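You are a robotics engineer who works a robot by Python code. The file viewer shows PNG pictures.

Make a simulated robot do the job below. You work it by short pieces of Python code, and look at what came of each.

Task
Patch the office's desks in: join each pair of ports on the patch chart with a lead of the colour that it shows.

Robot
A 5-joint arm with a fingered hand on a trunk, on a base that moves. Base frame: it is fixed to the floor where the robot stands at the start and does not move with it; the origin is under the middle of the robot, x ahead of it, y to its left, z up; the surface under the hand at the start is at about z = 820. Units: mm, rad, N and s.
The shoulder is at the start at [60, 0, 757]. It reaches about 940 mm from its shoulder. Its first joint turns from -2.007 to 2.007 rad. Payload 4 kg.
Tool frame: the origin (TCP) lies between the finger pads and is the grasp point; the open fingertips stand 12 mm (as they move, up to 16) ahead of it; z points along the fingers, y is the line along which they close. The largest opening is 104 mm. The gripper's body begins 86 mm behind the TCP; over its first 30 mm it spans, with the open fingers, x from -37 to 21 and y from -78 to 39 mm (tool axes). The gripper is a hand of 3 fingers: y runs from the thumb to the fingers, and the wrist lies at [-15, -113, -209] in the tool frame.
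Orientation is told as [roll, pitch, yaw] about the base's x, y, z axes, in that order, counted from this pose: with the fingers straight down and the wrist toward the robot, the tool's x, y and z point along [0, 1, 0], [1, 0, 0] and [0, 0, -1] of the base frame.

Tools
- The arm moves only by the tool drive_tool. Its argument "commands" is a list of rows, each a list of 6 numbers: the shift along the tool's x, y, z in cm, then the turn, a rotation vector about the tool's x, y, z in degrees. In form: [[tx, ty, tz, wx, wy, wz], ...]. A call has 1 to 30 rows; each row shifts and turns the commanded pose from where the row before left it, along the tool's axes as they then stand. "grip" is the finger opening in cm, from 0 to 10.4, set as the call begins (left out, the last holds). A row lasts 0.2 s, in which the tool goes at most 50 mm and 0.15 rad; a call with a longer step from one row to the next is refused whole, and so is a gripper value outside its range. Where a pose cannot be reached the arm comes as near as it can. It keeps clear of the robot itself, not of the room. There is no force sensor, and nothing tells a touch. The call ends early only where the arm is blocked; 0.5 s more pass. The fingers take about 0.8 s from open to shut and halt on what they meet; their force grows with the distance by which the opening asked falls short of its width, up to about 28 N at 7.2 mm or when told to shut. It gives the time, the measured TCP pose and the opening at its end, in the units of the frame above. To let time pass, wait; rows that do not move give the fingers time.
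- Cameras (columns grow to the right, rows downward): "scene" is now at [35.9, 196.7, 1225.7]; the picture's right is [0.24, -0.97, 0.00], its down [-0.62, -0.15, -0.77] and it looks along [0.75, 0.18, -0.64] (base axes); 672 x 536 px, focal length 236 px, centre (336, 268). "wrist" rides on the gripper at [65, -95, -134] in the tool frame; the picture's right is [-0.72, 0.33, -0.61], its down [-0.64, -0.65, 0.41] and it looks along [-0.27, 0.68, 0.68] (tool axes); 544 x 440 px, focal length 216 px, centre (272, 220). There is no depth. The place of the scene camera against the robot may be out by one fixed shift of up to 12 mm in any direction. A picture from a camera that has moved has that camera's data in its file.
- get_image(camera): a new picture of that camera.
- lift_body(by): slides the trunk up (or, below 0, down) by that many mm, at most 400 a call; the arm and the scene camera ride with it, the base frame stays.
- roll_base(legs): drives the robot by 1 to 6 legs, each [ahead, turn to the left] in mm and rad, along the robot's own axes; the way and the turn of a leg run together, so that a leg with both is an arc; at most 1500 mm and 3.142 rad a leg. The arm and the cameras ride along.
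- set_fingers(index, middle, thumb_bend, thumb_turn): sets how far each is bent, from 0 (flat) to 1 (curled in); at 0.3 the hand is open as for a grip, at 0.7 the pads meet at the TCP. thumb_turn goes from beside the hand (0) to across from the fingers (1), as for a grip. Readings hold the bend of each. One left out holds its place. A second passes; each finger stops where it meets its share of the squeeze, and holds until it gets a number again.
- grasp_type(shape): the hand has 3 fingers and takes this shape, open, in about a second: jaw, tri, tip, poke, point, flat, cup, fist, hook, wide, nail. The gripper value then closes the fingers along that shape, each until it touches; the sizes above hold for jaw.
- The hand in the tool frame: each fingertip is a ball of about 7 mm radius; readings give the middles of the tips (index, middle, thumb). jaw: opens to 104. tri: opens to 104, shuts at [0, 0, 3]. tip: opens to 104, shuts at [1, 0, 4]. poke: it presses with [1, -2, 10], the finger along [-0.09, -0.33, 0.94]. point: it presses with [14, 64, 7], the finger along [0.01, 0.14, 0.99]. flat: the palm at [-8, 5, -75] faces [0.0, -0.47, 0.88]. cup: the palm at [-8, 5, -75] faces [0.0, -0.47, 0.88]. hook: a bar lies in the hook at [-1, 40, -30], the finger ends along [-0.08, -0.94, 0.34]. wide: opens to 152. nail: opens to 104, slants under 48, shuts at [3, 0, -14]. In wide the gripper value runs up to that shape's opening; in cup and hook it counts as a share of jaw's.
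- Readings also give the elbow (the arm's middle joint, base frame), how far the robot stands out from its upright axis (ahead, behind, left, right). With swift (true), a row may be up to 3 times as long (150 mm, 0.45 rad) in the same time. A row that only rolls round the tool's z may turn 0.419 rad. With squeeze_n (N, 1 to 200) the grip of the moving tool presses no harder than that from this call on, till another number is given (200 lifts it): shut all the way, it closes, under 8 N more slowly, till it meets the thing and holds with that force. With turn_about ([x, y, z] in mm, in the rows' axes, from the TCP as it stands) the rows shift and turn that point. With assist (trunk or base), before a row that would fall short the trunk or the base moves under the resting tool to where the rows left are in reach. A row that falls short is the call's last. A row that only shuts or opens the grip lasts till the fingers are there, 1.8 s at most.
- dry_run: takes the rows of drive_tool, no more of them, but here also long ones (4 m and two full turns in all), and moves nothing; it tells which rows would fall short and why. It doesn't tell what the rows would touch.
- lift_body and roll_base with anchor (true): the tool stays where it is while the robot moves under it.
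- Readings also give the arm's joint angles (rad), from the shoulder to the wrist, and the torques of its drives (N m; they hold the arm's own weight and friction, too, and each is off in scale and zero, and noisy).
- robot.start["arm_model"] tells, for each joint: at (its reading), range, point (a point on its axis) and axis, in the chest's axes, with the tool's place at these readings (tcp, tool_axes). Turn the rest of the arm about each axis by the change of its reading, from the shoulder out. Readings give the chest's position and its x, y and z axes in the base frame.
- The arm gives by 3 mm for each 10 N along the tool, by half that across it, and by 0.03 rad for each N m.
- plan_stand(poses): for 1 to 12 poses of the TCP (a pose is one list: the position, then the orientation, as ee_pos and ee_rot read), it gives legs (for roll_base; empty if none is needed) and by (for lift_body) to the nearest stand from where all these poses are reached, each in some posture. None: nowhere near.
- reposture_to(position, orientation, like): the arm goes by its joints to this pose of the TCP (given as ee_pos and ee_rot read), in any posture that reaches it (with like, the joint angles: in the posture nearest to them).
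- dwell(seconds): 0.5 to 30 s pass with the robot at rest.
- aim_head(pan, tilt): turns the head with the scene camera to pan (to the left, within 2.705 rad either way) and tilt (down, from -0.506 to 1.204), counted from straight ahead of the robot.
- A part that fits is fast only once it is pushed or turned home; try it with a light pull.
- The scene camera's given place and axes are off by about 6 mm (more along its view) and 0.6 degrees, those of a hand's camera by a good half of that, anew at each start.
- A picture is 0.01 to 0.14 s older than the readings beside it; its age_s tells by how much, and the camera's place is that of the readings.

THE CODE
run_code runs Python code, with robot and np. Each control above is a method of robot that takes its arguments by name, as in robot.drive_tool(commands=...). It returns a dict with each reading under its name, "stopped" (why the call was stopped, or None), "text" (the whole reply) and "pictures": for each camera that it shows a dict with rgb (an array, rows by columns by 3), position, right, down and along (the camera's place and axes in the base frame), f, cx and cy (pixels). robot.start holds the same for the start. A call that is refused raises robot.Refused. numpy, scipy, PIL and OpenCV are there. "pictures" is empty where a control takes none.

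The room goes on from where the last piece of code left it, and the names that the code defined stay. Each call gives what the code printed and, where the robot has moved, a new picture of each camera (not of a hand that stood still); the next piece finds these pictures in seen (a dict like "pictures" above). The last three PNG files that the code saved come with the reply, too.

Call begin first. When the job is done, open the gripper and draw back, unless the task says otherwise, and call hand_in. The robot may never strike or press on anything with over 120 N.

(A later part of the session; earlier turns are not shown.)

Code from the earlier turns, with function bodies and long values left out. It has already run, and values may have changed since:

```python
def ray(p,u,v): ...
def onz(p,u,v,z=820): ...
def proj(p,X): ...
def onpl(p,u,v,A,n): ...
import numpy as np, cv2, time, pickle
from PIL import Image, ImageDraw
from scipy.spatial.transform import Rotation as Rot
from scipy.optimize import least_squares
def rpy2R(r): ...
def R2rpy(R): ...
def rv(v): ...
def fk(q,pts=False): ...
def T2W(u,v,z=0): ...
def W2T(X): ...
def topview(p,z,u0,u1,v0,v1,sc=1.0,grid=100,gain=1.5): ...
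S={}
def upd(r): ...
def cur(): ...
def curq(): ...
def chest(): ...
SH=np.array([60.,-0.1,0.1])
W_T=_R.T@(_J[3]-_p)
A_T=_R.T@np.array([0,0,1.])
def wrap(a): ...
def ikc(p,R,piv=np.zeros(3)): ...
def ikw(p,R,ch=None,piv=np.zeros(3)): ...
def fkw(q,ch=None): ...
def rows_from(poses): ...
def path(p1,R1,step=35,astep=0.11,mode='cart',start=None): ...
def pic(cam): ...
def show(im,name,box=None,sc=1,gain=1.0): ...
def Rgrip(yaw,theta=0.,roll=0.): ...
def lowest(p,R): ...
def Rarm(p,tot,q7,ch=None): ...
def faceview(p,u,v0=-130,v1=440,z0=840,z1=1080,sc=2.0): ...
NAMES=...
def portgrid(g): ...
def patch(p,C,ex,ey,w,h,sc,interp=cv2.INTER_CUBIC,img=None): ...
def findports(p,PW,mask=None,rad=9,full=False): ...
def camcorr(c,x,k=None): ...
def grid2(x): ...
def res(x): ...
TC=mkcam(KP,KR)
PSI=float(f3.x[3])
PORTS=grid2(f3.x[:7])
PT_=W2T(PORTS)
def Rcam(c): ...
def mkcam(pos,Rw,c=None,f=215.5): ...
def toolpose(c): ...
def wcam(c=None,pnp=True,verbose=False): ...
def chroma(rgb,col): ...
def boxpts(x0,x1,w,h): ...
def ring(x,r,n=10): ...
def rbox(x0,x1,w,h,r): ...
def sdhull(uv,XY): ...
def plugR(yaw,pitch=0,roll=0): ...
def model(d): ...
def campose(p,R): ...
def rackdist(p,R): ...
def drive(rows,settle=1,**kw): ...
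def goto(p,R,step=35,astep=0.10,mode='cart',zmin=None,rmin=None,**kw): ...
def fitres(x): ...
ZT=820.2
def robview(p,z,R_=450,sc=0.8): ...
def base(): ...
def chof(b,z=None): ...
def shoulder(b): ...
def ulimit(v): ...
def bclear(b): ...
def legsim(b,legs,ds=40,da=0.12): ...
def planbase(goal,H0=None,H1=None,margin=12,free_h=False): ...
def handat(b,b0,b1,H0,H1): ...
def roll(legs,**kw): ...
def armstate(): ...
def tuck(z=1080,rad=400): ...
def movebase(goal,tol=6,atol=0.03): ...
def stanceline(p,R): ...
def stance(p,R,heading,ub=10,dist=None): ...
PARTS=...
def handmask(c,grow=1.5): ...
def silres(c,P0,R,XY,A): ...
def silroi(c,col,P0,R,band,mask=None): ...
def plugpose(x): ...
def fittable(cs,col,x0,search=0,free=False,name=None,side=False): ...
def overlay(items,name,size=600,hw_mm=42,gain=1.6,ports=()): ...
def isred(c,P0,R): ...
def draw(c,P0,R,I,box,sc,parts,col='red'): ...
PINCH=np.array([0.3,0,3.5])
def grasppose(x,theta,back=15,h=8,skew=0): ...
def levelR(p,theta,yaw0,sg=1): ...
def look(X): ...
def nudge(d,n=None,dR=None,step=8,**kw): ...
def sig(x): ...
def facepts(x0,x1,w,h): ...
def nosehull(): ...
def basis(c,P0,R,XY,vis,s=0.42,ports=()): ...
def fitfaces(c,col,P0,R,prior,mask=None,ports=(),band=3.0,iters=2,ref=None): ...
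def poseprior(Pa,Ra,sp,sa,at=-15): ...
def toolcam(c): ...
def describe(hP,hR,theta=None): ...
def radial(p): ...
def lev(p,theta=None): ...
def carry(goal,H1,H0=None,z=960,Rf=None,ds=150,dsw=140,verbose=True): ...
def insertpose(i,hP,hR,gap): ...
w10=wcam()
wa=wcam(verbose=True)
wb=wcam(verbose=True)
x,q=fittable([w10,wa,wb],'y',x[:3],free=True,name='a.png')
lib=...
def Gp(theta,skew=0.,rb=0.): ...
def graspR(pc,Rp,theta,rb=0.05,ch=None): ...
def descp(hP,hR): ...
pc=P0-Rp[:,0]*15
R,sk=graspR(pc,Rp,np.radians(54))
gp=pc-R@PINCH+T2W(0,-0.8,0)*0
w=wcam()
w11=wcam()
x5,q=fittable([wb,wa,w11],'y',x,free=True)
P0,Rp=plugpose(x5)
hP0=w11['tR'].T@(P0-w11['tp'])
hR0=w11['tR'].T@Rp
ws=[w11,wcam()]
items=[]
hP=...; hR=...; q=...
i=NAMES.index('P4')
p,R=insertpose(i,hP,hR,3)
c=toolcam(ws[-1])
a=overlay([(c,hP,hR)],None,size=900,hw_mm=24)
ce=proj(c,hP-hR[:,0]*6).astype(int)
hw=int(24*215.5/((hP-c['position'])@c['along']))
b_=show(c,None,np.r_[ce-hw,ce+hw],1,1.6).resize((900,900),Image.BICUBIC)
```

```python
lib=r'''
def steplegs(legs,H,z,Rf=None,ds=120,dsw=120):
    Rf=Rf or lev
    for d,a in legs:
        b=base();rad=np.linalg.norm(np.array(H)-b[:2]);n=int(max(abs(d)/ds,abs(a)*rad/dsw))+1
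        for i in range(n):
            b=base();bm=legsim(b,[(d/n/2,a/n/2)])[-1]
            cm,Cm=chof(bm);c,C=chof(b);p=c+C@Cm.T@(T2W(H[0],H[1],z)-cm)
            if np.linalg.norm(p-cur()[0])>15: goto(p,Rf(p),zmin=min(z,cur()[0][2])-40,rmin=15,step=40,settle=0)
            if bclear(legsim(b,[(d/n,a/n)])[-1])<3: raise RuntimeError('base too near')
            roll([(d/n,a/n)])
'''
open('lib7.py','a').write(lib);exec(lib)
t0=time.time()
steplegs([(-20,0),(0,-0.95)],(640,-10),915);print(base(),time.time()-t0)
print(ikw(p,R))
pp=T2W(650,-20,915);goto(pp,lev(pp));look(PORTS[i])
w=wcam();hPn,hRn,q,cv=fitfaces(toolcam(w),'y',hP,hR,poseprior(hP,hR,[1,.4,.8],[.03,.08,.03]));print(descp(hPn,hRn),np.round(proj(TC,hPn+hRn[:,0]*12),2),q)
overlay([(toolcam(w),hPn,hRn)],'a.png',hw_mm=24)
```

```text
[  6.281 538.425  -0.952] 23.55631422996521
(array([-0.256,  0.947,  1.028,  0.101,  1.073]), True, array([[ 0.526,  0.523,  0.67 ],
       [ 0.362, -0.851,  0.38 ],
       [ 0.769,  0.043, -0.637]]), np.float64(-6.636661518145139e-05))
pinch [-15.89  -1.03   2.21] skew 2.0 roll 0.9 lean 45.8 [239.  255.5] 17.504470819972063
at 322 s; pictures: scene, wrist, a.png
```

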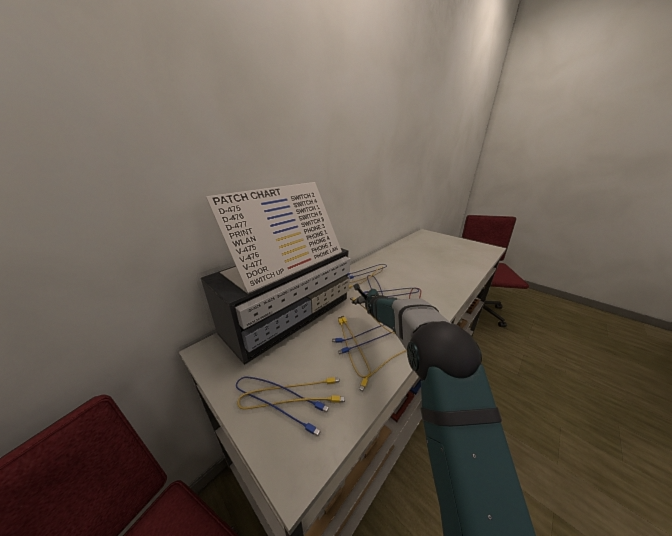

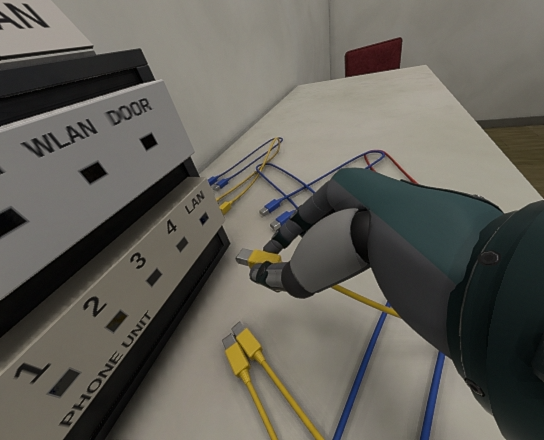

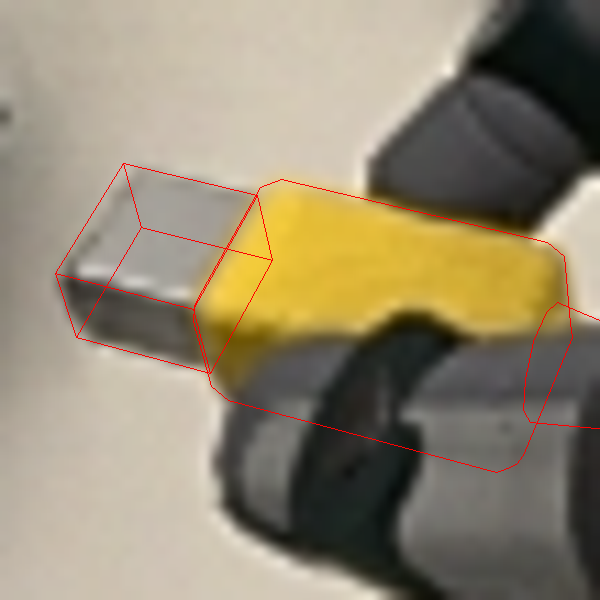

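```python
hP1=(hP+hPn)/2;hR1=Rot.from_matrix([hR,hRn]).mean().as_matrix()
hP,hR,q,cv=fitfaces(toolcam(w),'y',hP1,hR1,poseprior(hP1,hR1,[1,.2,.8],[.02,.08,.004]));print(descp(hP,hR))
p,R=insertpose(i,hP,hR,8);piv=hP+12*hR[:,0]
for d in(0,-30,-60):
    bb=legsim(base(),[(d,0)])[-1];print(d,ikw(p,R,chof(bb),piv)[::3],bclear(bb))
for a in(0,.3,.6,.95):
    bb=legsim(base(),[(0,a)])[-1];print(a,ikw(p,R,chof(bb),piv)[::3],bclear(bb))
```

```text
pinch [-15.92  -1.13   2.12] skew 3.6 roll 1.4 lean 47.7
0 (array([-0.251,  0.947,  1.005,  0.168,  1.071]), np.float64(-0.03642005451659353)) 54.0129851188816
-30 (array([-0.243,  1.08 ,  0.755,  0.286,  1.067]), np.float64(-0.029255697119911096)) 67.59547905872182
-60 (array([-0.235,  1.36 ,  0.214,  0.546,  1.063]), np.float64(-0.022543401056376)) 81.17797299856198
0 (array([-0.251,  0.947,  1.005,  0.168,  1.071]), np.float64(-0.03642005451659353)) 54.0129851188816
0.3 (array([0.07 , 0.937, 1.024, 0.16 , 1.06 ]), np.float64(-0.018662817797004683)) 67.54221945364651
0.6 (array([0.39 , 0.949, 1.   , 0.171, 1.05 ]), np.float64(-0.0012953298510079796)) 67.7827712675313
0.95 (array([0.76 , 0.992, 0.918, 0.211, 1.039]), np.float64(0.01601724917910071)) 67.54193212658345
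at 322 s; pictures: none, as the robot has not moved
```

```python
steplegs([(0,0.55)],(650,-20),915,dsw=140);print(base())
pp=T2W(650,-20,915);goto(pp,lev(pp));w=wcam()
hP,hR,q,cv=fitfaces(toolcam(w),'y',hP,hR,poseprior(hP,hR,[1,.2,.8],[.02,.08,.004]));print(descp(hP,hR))
def feas(p,R,piv):
    q,ok,Rf,err=ikw(p,R,None,piv);return p+R@piv-Rf@piv,Rf,err
piv=hP+12*hR[:,0];p,R,err=feas(*insertpose(i,hP,hR,25),piv);print(err)
goto(p,R,step=15,rmin=10)
def tipT(w,piv): return W2T(w['tp']+w['tR']@piv)-PT_[i]
w=wcam(verbose=True);print(tipT(w,piv))
nudge(T2W(*([-10,0,0]-tipT(w,piv))));w=wcam(verbose=True);t_=tipT(w,piv);print(t_)
for d in([0,0,1],[0,0,1],[0,0,-1],[0,0,-1],[0,1,0],[0,1,0],[0,-1,0],[0,-1,0],[1,0,0],[-1,0,0],[0,0,0]):
    nudge(T2W(*d));w=wcam();t2=tipT(w,piv);print(d,t2-t_,w['np'],S['joint torques']);t_=t2
print(t_)
overlay([(w,w['tp']+w['tR']@hP,w['tR']@hR)],'a.png',hw_mm=36,size=900,ports=[i])
```

```text
[  6.281 538.425  -0.396]
pinch [-16.08  -1.24   1.92] skew 3.4 roll 1.7 lean 46.6
-0.0035391654176079416
pnp 8 [ 0.035  0.281 -1.37 ] [0.412 1.85  0.107] rms 0.0412984267013488
[-27.58   -0.876  -1.341]
pnp 8 [-1.023  0.257 -0.035] [-0.011  0.358  0.234] rms 0.04711901280238335
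[-9.258  1.913  1.185]
[0, 0, 1] [ 0.181 -0.923  1.169] 8 [0.27, -21.3, -0.1, -9.3, -0.01, -0.99, 0.01]
[0, 0, 1] [0.134 0.515 0.718] 8 [0.13, -21.59, -0.09, -9.21, 0.0, -0.95, 0.01]
[0, 0, -1] [ 0.034 -0.141 -0.756] 8 [0.11, -21.5, 0.02, -9.0, -0.02, -1.07, 0.03]
[0, 0, -1] [-0.003  0.022 -0.59 ] 8 [0.17, -21.19, 0.1, -9.38, -0.03, -1.02, 0.03]
[0, 1, 0] [ 0.354  0.955 -0.286] 8 [0.01, -21.01, 0.04, -9.48, -0.02, -1.08, 0.02]
[0, 1, 0] [-0.397  1.02   0.792] 8 [0.07, -21.24, 0.15, -9.07, 0.01, -0.89, 0.0]
[0, -1, 0] [-0.137 -0.323 -0.116] 8 [0.17, -21.21, 0.05, -9.49, -0.03, -0.97, 0.0]
[0, -1, 0] [-0.204 -1.048 -0.316] 8 [0.32, -21.27, 0.04, -9.45, -0.04, -0.96, 0.0]
[1, 0, 0] [ 1.042 -0.753 -0.511] 8 [0.15, -21.8, 0.05, -9.16, -0.01, -1.08, 0.03]
[-1, 0, 0] [-0.067  0.099  0.104] 8 [0.26, -21.5, -0.04, -9.17, 0.0, -0.99, 0.0]
[0, 0, 0] [-0.025 -0.008 -0.014] 8 [0.23, -21.41, -0.04, -9.27, 0.0, -1.02, 0.0]
[-8.345  1.329  1.379]
at 340 s; pictures: scene, wrist, a.png
```

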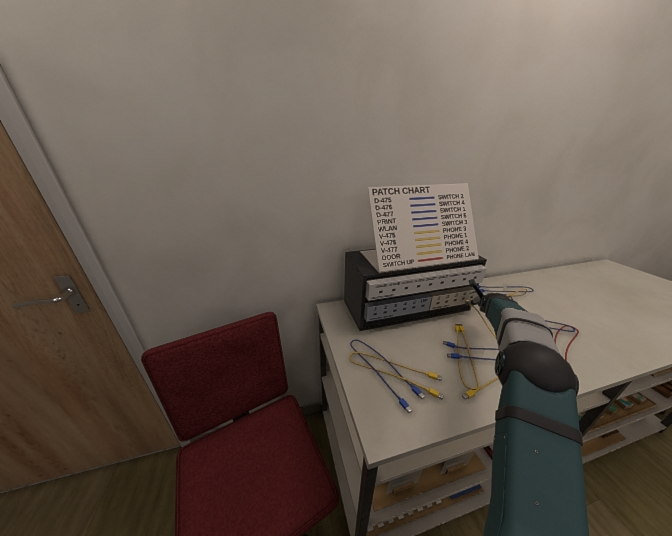

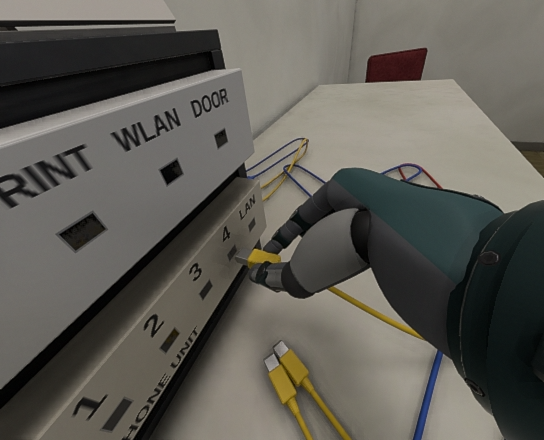

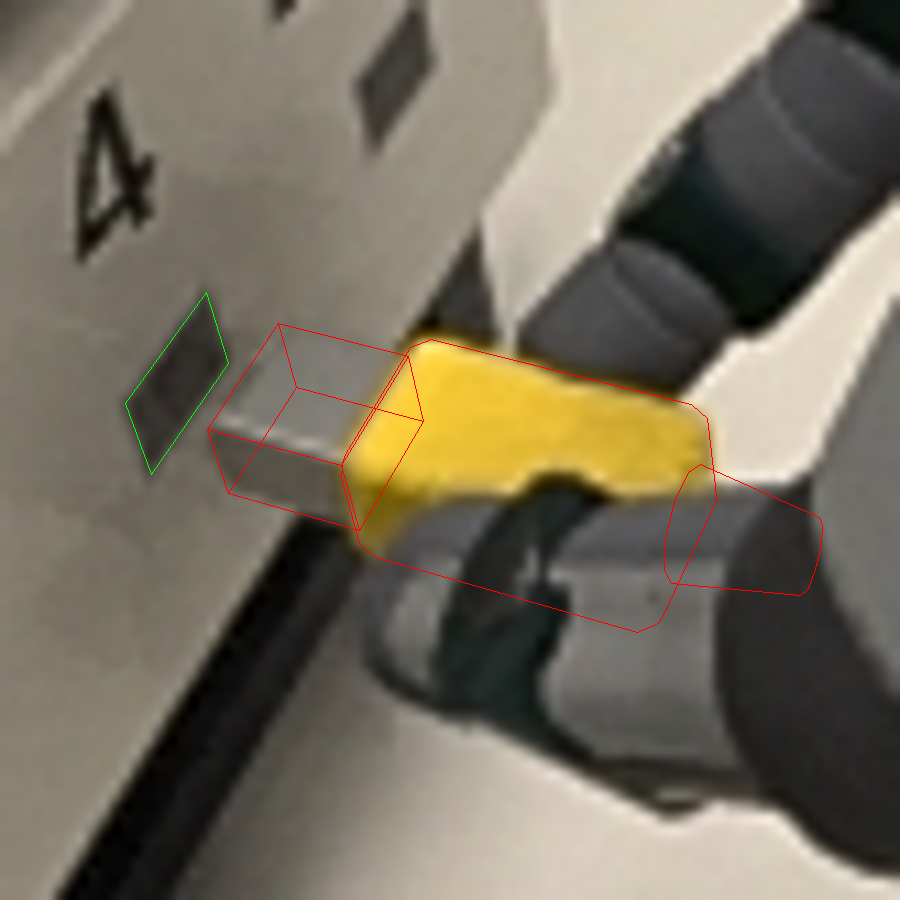

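```python
lib=r'''
def feas(p,R,piv):
    q,ok,Rf,err=ikw(p,R,None,piv)
    if not ok: raise ValueError('no reach %s'%q)
    return p+R@piv-Rf@piv,Rf,err
def tipoff(w,piv,i): return W2T(w['tp']+w['tR']@piv)-PT_[i]
def shift(d,**kw):
    "a plain shift by d in the table frame"
    p,R=cur();R=ikw(p,R)[2];rows,_=path(p+T2W(*d),R,step=4,astep=.05,start=(p,R));return drive(rows,**kw)
def servo(i,piv,want,tol=0.35,n=6,w=None,utol=0.7):
    for k in range(n+1):
        w=w or wcam();e=np.array(want)-tipoff(w,piv,i)
        if (np.abs(e[1:]).max()<tol and abs(e[0])<utol) or k==n: break
        shift(e*(0.8 if np.abs(e).max()<2 else 1));w=None
    return w
def bodyshift(w0,w1,col,hP,hR):
    "shift of the body's front and rear in the picture, px"
    uv=proj(TC,hP+PARTS[0]@hR.T);b=np.r_[uv.min(0)-8,uv.max(0)+8].astype(int);yy,xx=np.mgrid[b[1]:b[3],b[0]:b[2]];XY=np.stack([xx+.5,yy+.5],-1)
    M=(sdhull(uv,XY)<4)&(handmask(w0,2)[b[1]:b[3],b[0]:b[2]]==0)
    def A(w):
        a=cv2.GaussianBlur(chroma(w['rgb'],col),(0,0),0.8);s_=a[b[1]:b[3],b[0]:b[2]][M];lo,hi=np.percentile(s_,[10,80]);lo=np.clip(lo,-.1,.25);return np.clip(((a-lo)/(hi-lo)-.15)/.7,0,1).astype('f4')
    A0,A1=A(w0),A(w1);c=proj(TC,hP-13*hR[:,0]);X=XY[M];Y=A0[b[1]:b[3],b[0]:b[2]][M]
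    from scipy.ndimage import map_coordinates as mc
    def T(x,X): d=X-c;return X+x[:2]+x[2]*np.stack([-d[...,1],d[...,0]],-1)/20
    f=least_squares(lambda x: mc(A1,(T(x,X)-.5).T[::-1],order=1)-Y,np.full(3,.01),loss='soft_l1',f_scale=.2,diff_step=None,x_scale=1.)
    fr=proj(TC,hP);return np.r_[T(f.x,fr)-fr,np.degrees(f.x[2]/20)]
def strip(ws,hP,hR,i,name,hw=26,size=380,lines=True):
    ims=[]
    for w in ws:
        if lines: ims.append(overlay([(w,w['tp']+w['tR']@hP,w['tR']@hR)],None,size=size,hw_mm=hw,ports=[i],gain=1.8))
        else:
            ce=proj(TC,hP-2*hR[:,0]).astype(int);h=int(hw*1.17);ims.append(np.array(show(w,None,np.r_[ce-h,ce+h],1,1.8).resize((size,size),Image.BICUBIC)))
    n=4 if len(ims)>4 else len(ims)
    while len(ims)%n: ims.append(ims[0]*0)
    show(np.vstack([np.hstack(ims[k:k+n]) for k in range(0,len(ims),n)]),name)
'''
open('lib8.py','w').write(lib);exec(lib)
w0=servo(i,piv,[-3,0,0]);print(tipoff(w0,piv,i));ws=[w0]
for g in(-1.2,0.3,1.8,3.3):
    w=servo(i,piv,[g,0,0],n=2 if g<1 else 1,w=ws[-1],tol=.4,utol=.6);ws.append(w);bs=bodyshift(w0,w,'y',hP,hR);print(g,tipoff(w,piv,i),bs,S['joint torques'])
    if np.linalg.norm(bs[:2])>0.7: break
strip(ws,hP,hR,i,'a.png',lines=False,hw=20,size=450)
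```

```text
[-2.859 -0.106 -0.316]
-1.2 [-0.541  0.445  0.187] [ 0.065  0.025 -0.081] [-0.3, -21.54, -0.03, -9.44, -0.02, -0.92, 0.03]
0.3 [-0.109  0.259  0.364] [-0.028  0.153 -0.427] [0.18, -22.01, 0.08, -9.1, -0.05, -1.01, 0.01]
1.8 [ 1.635 -0.314  0.361] [ 0.038  0.648 -1.415] [-0.41, -22.42, -0.06, -9.18, 0.0, -1.18, 0.05]
3.3 [ 2.689 -0.396  0.079] [ 0.228  0.764 -1.419] [-0.9, -21.47, 0.11, -9.74, -0.05, -1.15, 0.05]
at 344 s; pictures: scene, wrist, a.png
```

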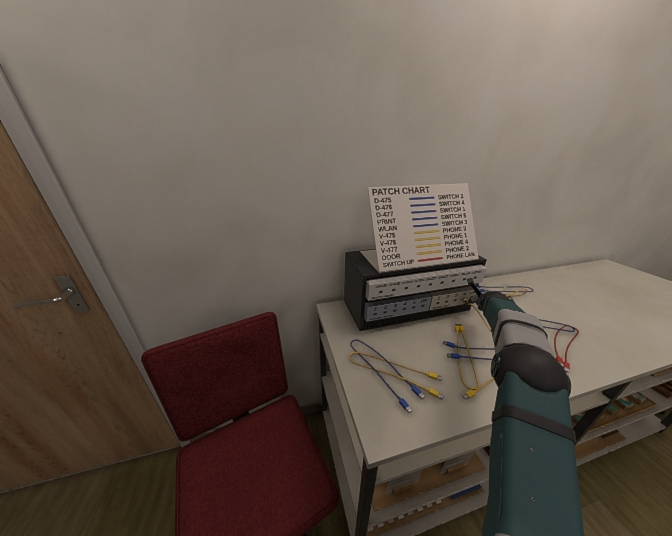

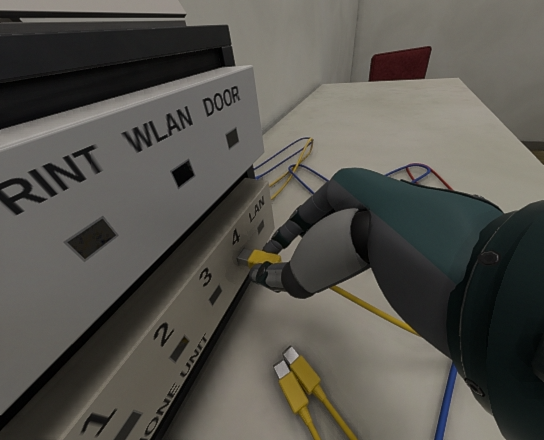

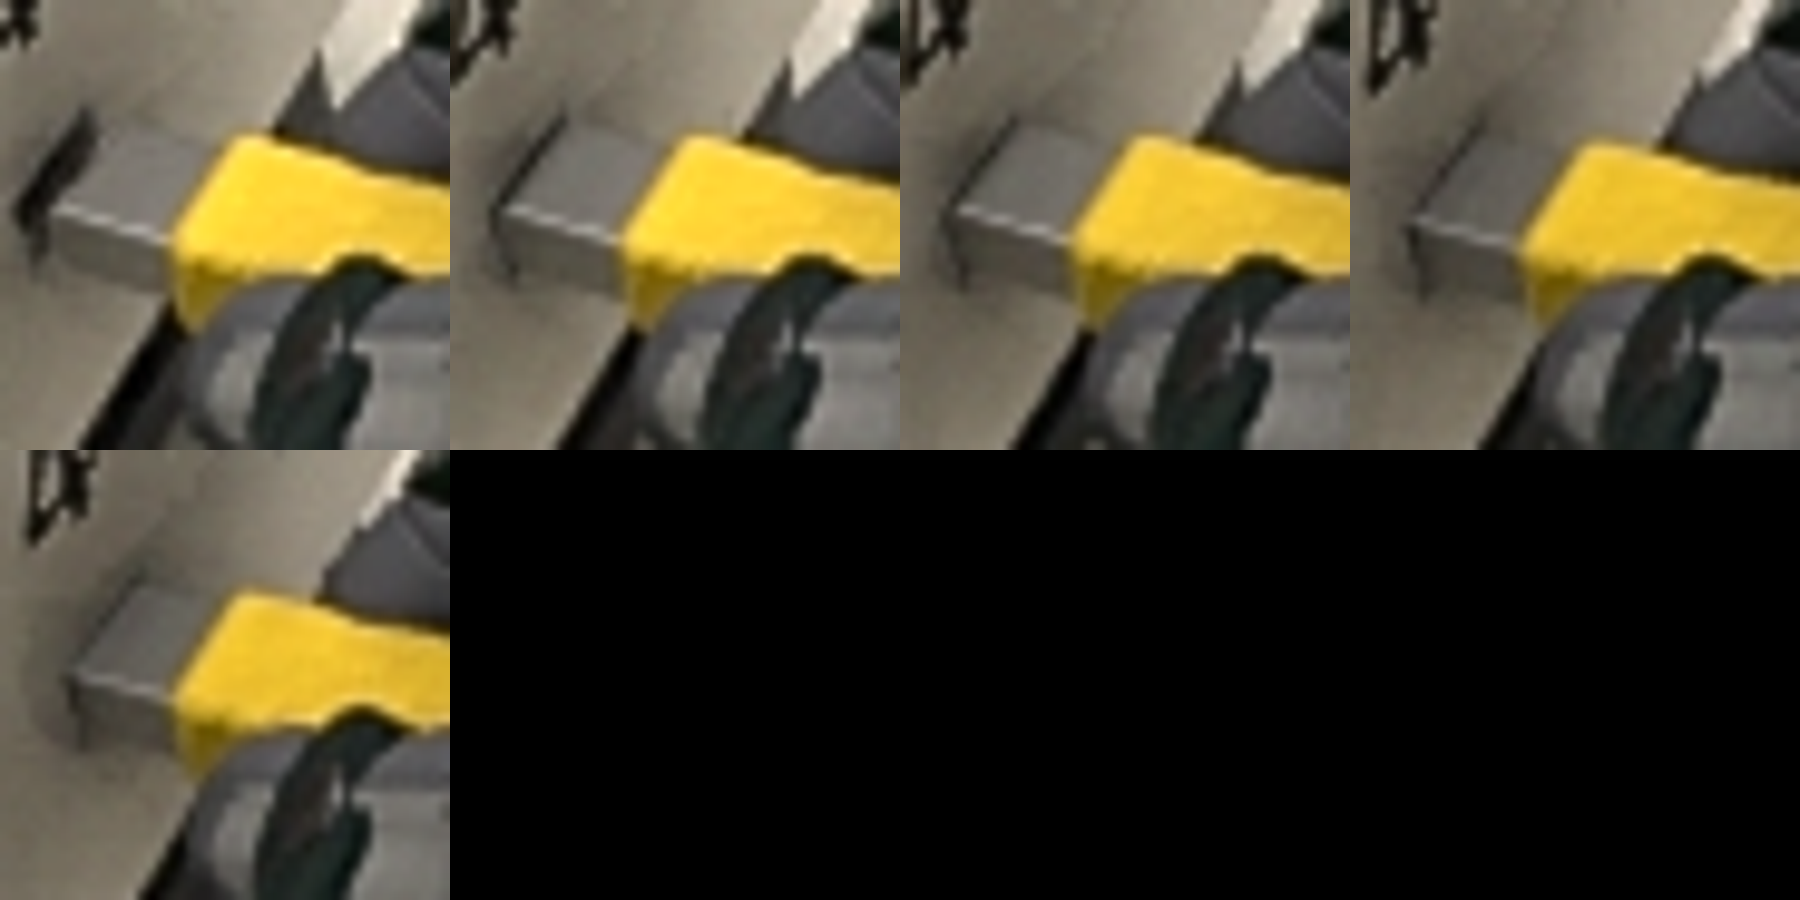

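```python
ws=[ws[-1]]
for g in(5,7,9,11,12.5):
    e=np.array([g,0.2,-0.2])-tipoff(ws[-1],piv,i);e[1:]*=0.6;e[0]=min(e[0],2.5);shift(e)
    w=wcam();ws.append(w);bs=bodyshift(w0,w,'y',hP,hR);print(g,tipoff(w,piv,i),bs,S['joint torques'],S['fingertips'][::2])
    if abs(bs[0])>2 or abs(bs[1])>2: break
strip(ws,hP,hR,i,'a.png',lines=False,hw=20,size=450)
```

```text
5 [ 4.516 -0.399 -0.175] [ 0.84   1.051 -1.882] [-2.5, -22.08, 0.07, -9.28, -0.01, -1.31, 0.08] [[1.0, 10.1, 4.2], [1.1, -14.0, 2.8]]
7 [ 6.794 -0.456 -0.286] [ 0.91   0.726 -1.427] [-2.1, -21.95, 0.07, -9.63, -0.02, -1.29, 0.09] [[1.0, 10.1, 4.2], [1.1, -14.0, 2.8]]
9 [ 7.66  -0.105  0.626] [ 1.236  0.868 -1.859] [-4.13, -21.83, 0.08, -9.82, -0.03, -1.31, 0.15] [[1.0, 10.1, 4.2], [1.1, -14.0, 2.8]]
11 [ 8.962 -0.45   0.207] [ 1.712  0.842 -1.363] [-5.4, -22.36, 0.14, -9.57, -0.01, -1.63, 0.17] [[1.0, 10.1, 4.2], [1.1, -14.0, 2.8]]
12.5 [10.311 -0.285  0.333] [ 2.2    0.72  -1.278] [-7.5, -21.44, 0.12, -10.28, -0.01, -1.69, 0.21] [[1.0, 10.1, 4.2], [1.1, -14.0, 2.8]]
at 347 s; pictures: scene, wrist, a.png
```

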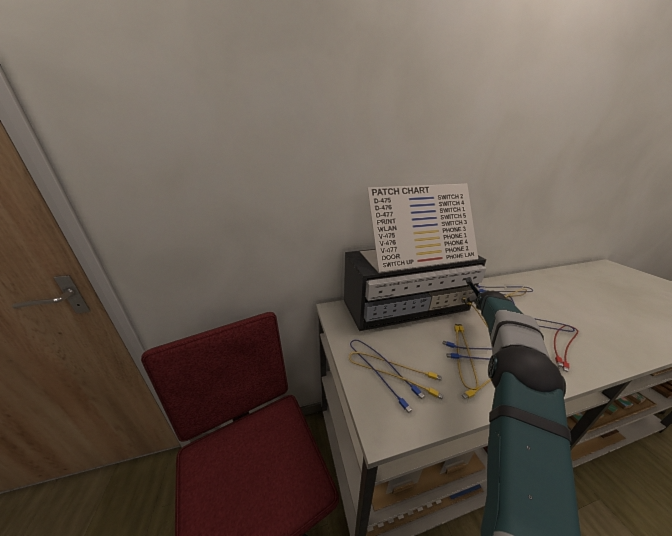

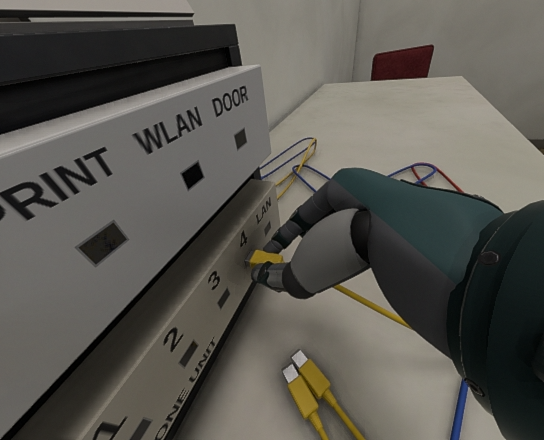

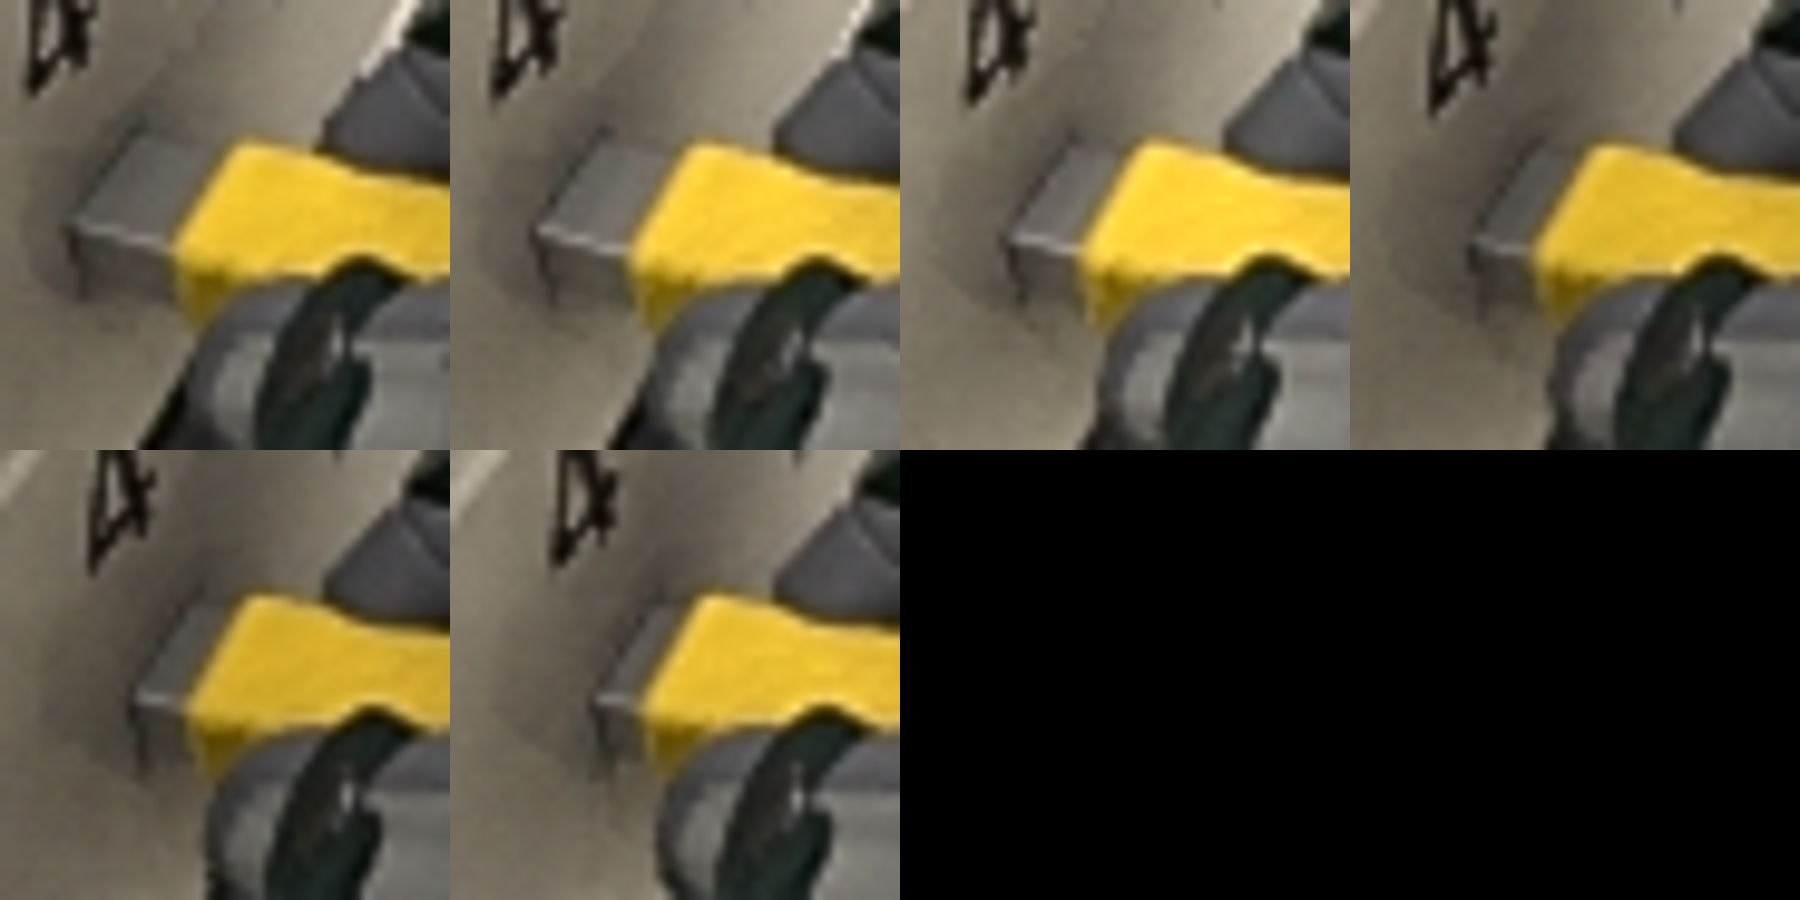

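```python
def force():
    lever=shoulder(base())[1]-W2T(cur()[0])[1];return -S['joint torques'][0]/lever*1000
drive([[0]*6]*2,grip=0,squeeze_n=28)
ws=[wcam()]
def depth(w,bs): return tipoff(w,piv,i)[0]-bs[0]/1.05
for k in range(6):
    e=np.array([0,0,0.1])-tipoff(ws[-1],piv,i);e[1:]*=0.4;e[0]=2;shift(e)
    w=wcam(verbose=True);ws.append(w);bs=bodyshift(w0,w,'y',hP,hR);print(tipoff(w,piv,i),bs,'depth',round(depth(w,bs),2),'F',round(force(),1))
    if force()>30 or abs(bs[0])>5 or abs(bs[1])>2.5: break
strip(ws,hP,hR,i,'a.png',lines=False,hw=20,size=450)
```

```text
pnp 5 [-1.145 -0.148  0.487] [ 1.466  0.28  -0.328] rms 0.05319535354722777
[12.666 -0.117  0.208] [ 1.895 -0.031 -3.779] depth 10.86 F 12.8
pnp 5 [-1.142 -0.184 -0.172] [ 0.3   -0.28  -0.078] rms 0.0494721755345762
[14.281 -0.034 -0.275] [ 1.259 -0.762 -2.171] depth 13.08 F 11.6
pnp 5 [-0.924  0.497  0.135] [-1.057 -0.051  0.098] rms 0.04986500124193178
[14.874  0.122 -0.141] [ 1.77  -0.518 -2.522] depth 13.19 F 19.0
pnp 5 [-0.832  0.52   0.201] [-0.133  0.067  0.108] rms 0.04287796206098992
[15.551  0.14   0.138] [ 2.459  0.107 -3.353] depth 13.21 F 21.1
pnp 5 [-0.9    0.196 -0.469] [-0.325 -0.178  0.241] rms 0.04831724655025547
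[16.483  0.113  0.777] [ 3.581  1.268 -4.476] depth 13.07 F 20.8
pnp 5 [-0.574 -0.889  0.075] [-0.308  0.25   0.195] rms 0.05250966381747303
[17.596 -0.153  1.239] [ 4.641  2.158 -4.462] depth 13.18 F 22.0
at 351 s; pictures: scene, wrist, a.png
```

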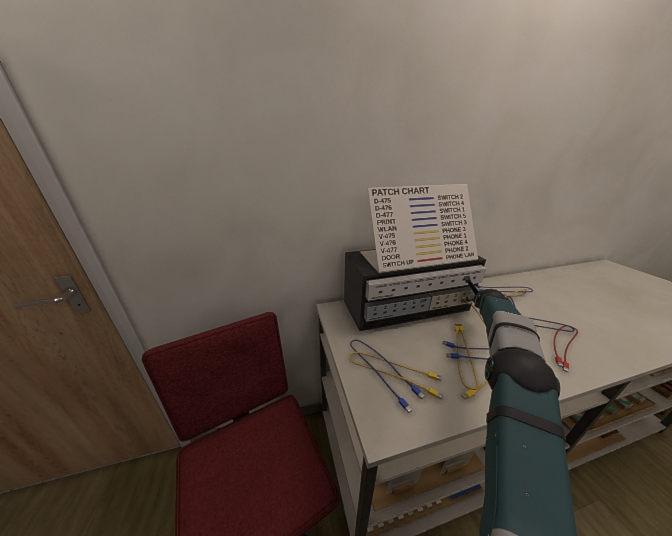

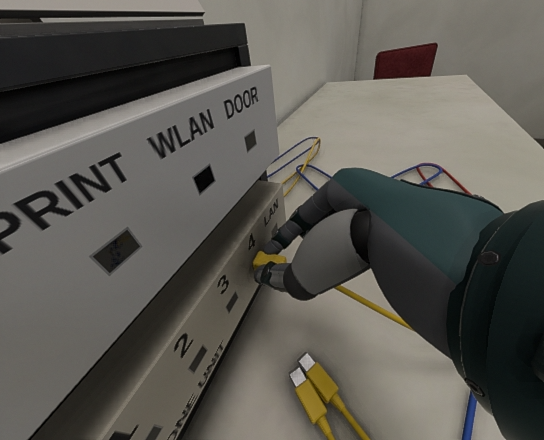

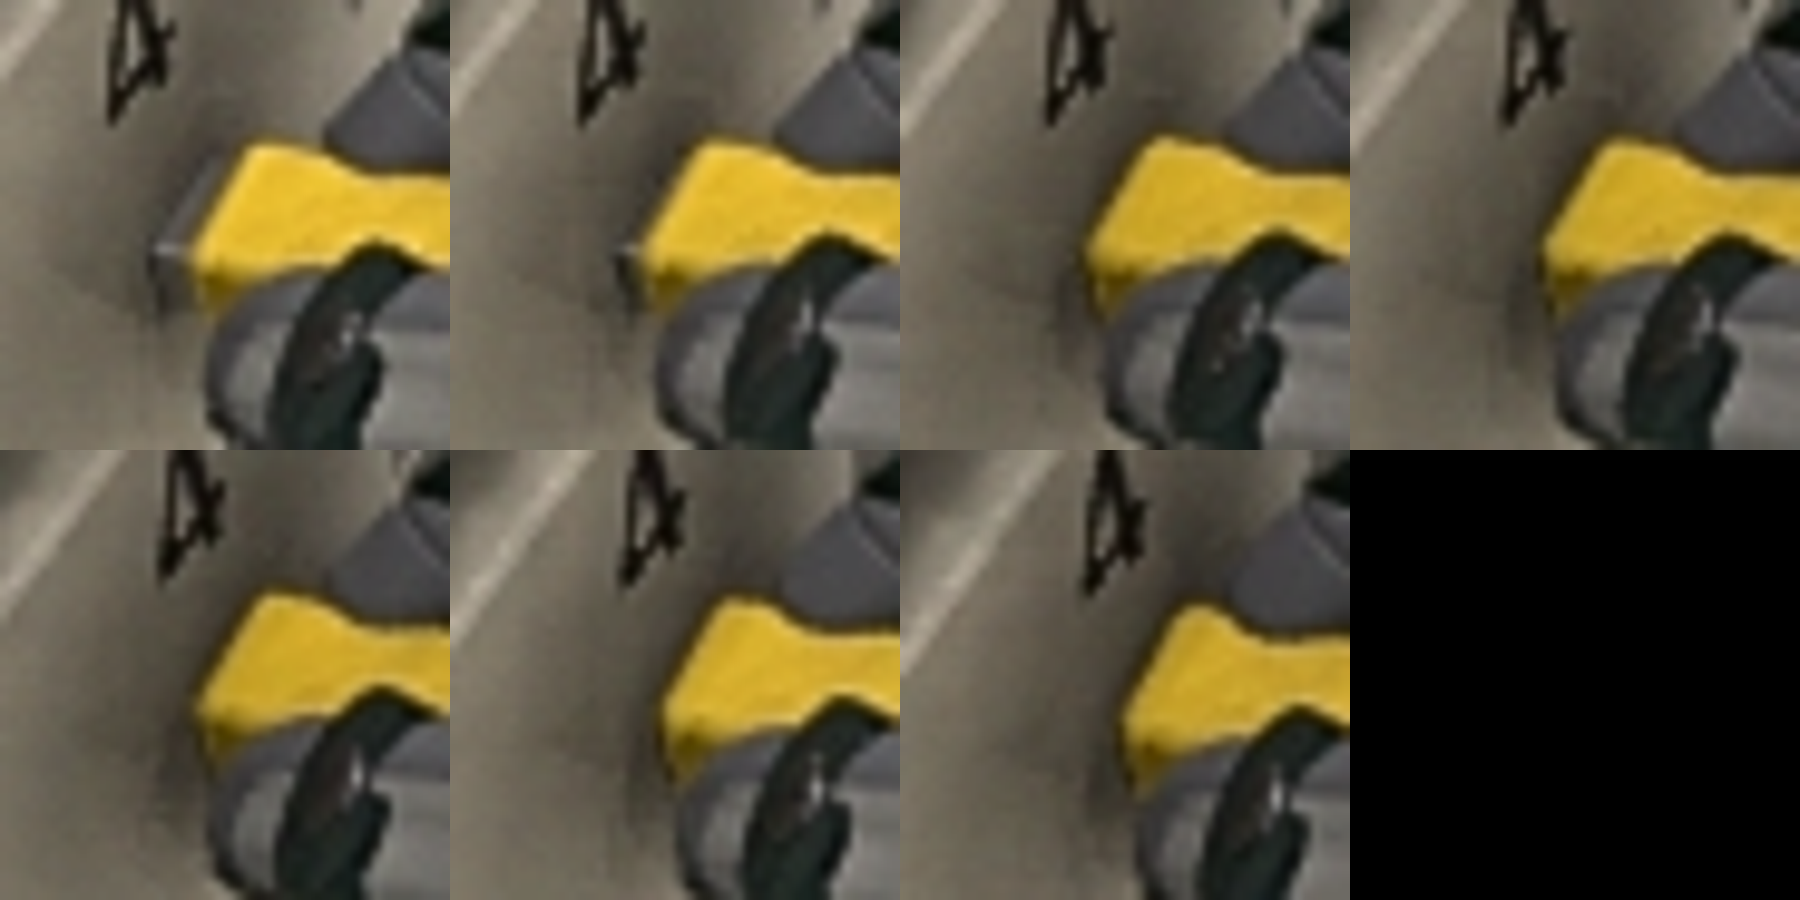

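```python
ws=[]
for k in range(12):
    shift([-1.5 if force()>4 else -0.8,0,0]);w=wcam();bs=bodyshift(w0,w,'y',hP,hR);print(tipoff(w,piv,i),bs,'depth',round(depth(w,bs),2),'F',round(force(),1))
    if force()<-3.5: break
ws.append(w)
shift([1,0,0]);print(force())
drive([[0]*6]*2,grip=2.6);ws.append(wcam())
print(tipoff(ws[-1],piv,i))
nudge(T2W(-14,0,22),step=8);ws.append(wcam())
nudge(T2W(-40,0,30),step=20);ws.append(wcam())
overlay([(w,PORTS[i],plugR(0)) for w in ws],'a.png',size=450,hw_mm=30)
```

```text
[17.788  0.029  1.548] [ 4.976  2.233 -4.031] depth 13.05 F 18.8
[17.662  0.041  1.486] [ 4.871  2.124 -3.919] depth 13.02 F 14.7
[17.2   -0.156  1.296] [ 4.25   2.135 -4.237] depth 13.15 F 10.8
[16.807 -0.136  1.121] [ 3.892  1.889 -4.072] depth 13.1 F 8.3
[16.571 -0.159  0.905] [ 3.653  1.586 -3.503] depth 13.09 F 6.2
[15.964  0.16   0.57 ] [ 3.141  0.776 -2.575] depth 12.97 F 8.6
[15.705  0.448  0.5  ] [ 3.071  0.608 -2.485] depth 12.78 F 3.6
[15.562  0.26   0.406] [ 2.858  0.698 -2.728] depth 12.84 F 0.4
[15.116  0.292  0.215] [ 2.421  0.614 -3.3  ] depth 12.81 F -2.3
[14.822  0.397  0.303] [ 2.257  0.588 -3.378] depth 12.67 F -3.7
-0.07455181399395705
[14.612  1.789  0.054]
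at 361 s; pictures: scene, wrist, a.png
```

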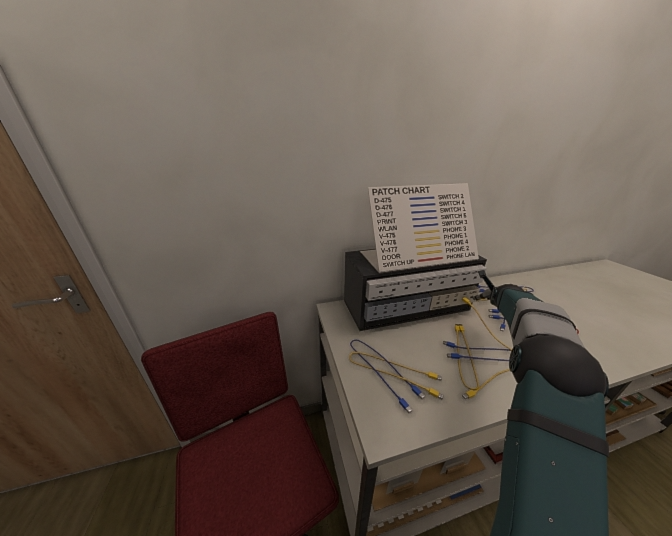

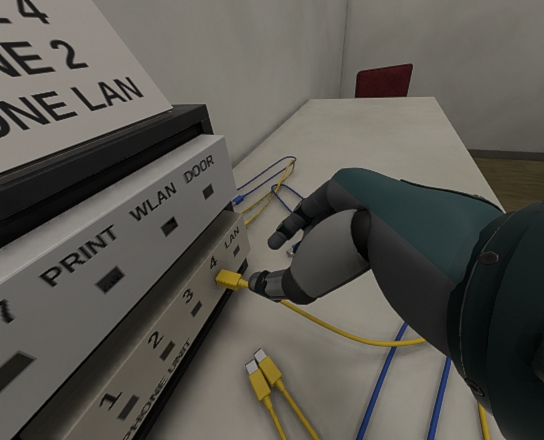

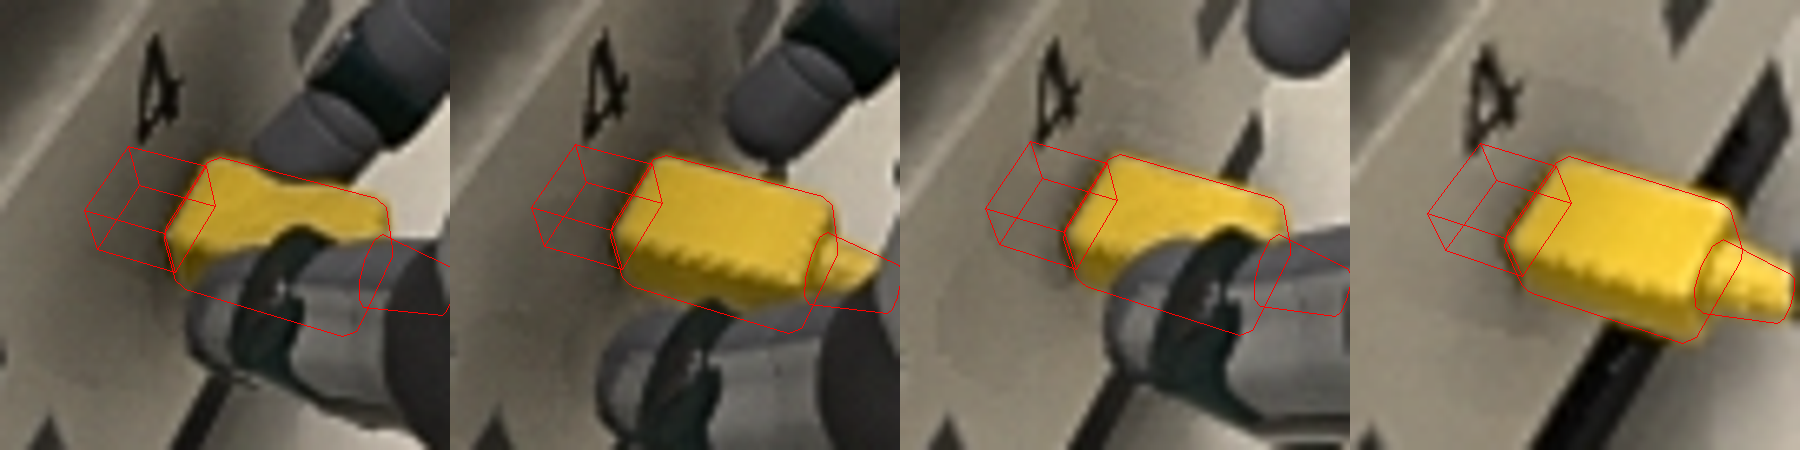

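```python
lib=r'''
def park(q1=0.9,z=1060,rad=440):
    tuck();c,C=chest();p=c+C@np.array([60+rad*np.cos(-q1),rad*np.sin(-q1),0]);p[2]=z;goto(p,Rarm(p,2.6,armstate()[1]),mode='joint',step=42,astep=.125,zmin=950)
def scam(c=None):
    "a head picture, its pose refined on the ports"
    c=c or pic('scene');Rw=Rcam(c);cc=mkcam(c['position']+Rw@SCP,Rw@SCR,c);return cc
if 'SCP' not in globals(): SCP=np.zeros(3);SCR=np.eye(3)
def survey(name='top.png',X=(560,100),box=(340,1000,-560,560),sc=1.45,z=824):
    look(T2W(X[0],X[1],820));c=scam();topview(c,z,*box,sc,50,1.45).save(name);return c
def save(): pickle.dump({k:globals()[k] for k in('PSI','PORTS','PT_','UF','KP','KR','CAMP','CAMR','ZT','HM','SCP','SCR')},open('state.pk','wb'))
'''
open('lib8.py','a').write(lib);exec(lib);save()
tuck();print(movebase(np.array([-20,-20,-0.6])));park(1.0)
c=survey()
o=findports(c,PORTS,rad=9);print(len(o))
ii=list(o);uv=np.array([o[k] for k in ii]);print(np.mean(uv-proj(c,PORTS[ii]),0))
SV=[(c,o)]
```

```text
[-31.442 -27.136  -0.608]
19
[ 0.823 -0.721]
at 378 s; pictures: scene, wrist, top.png
```

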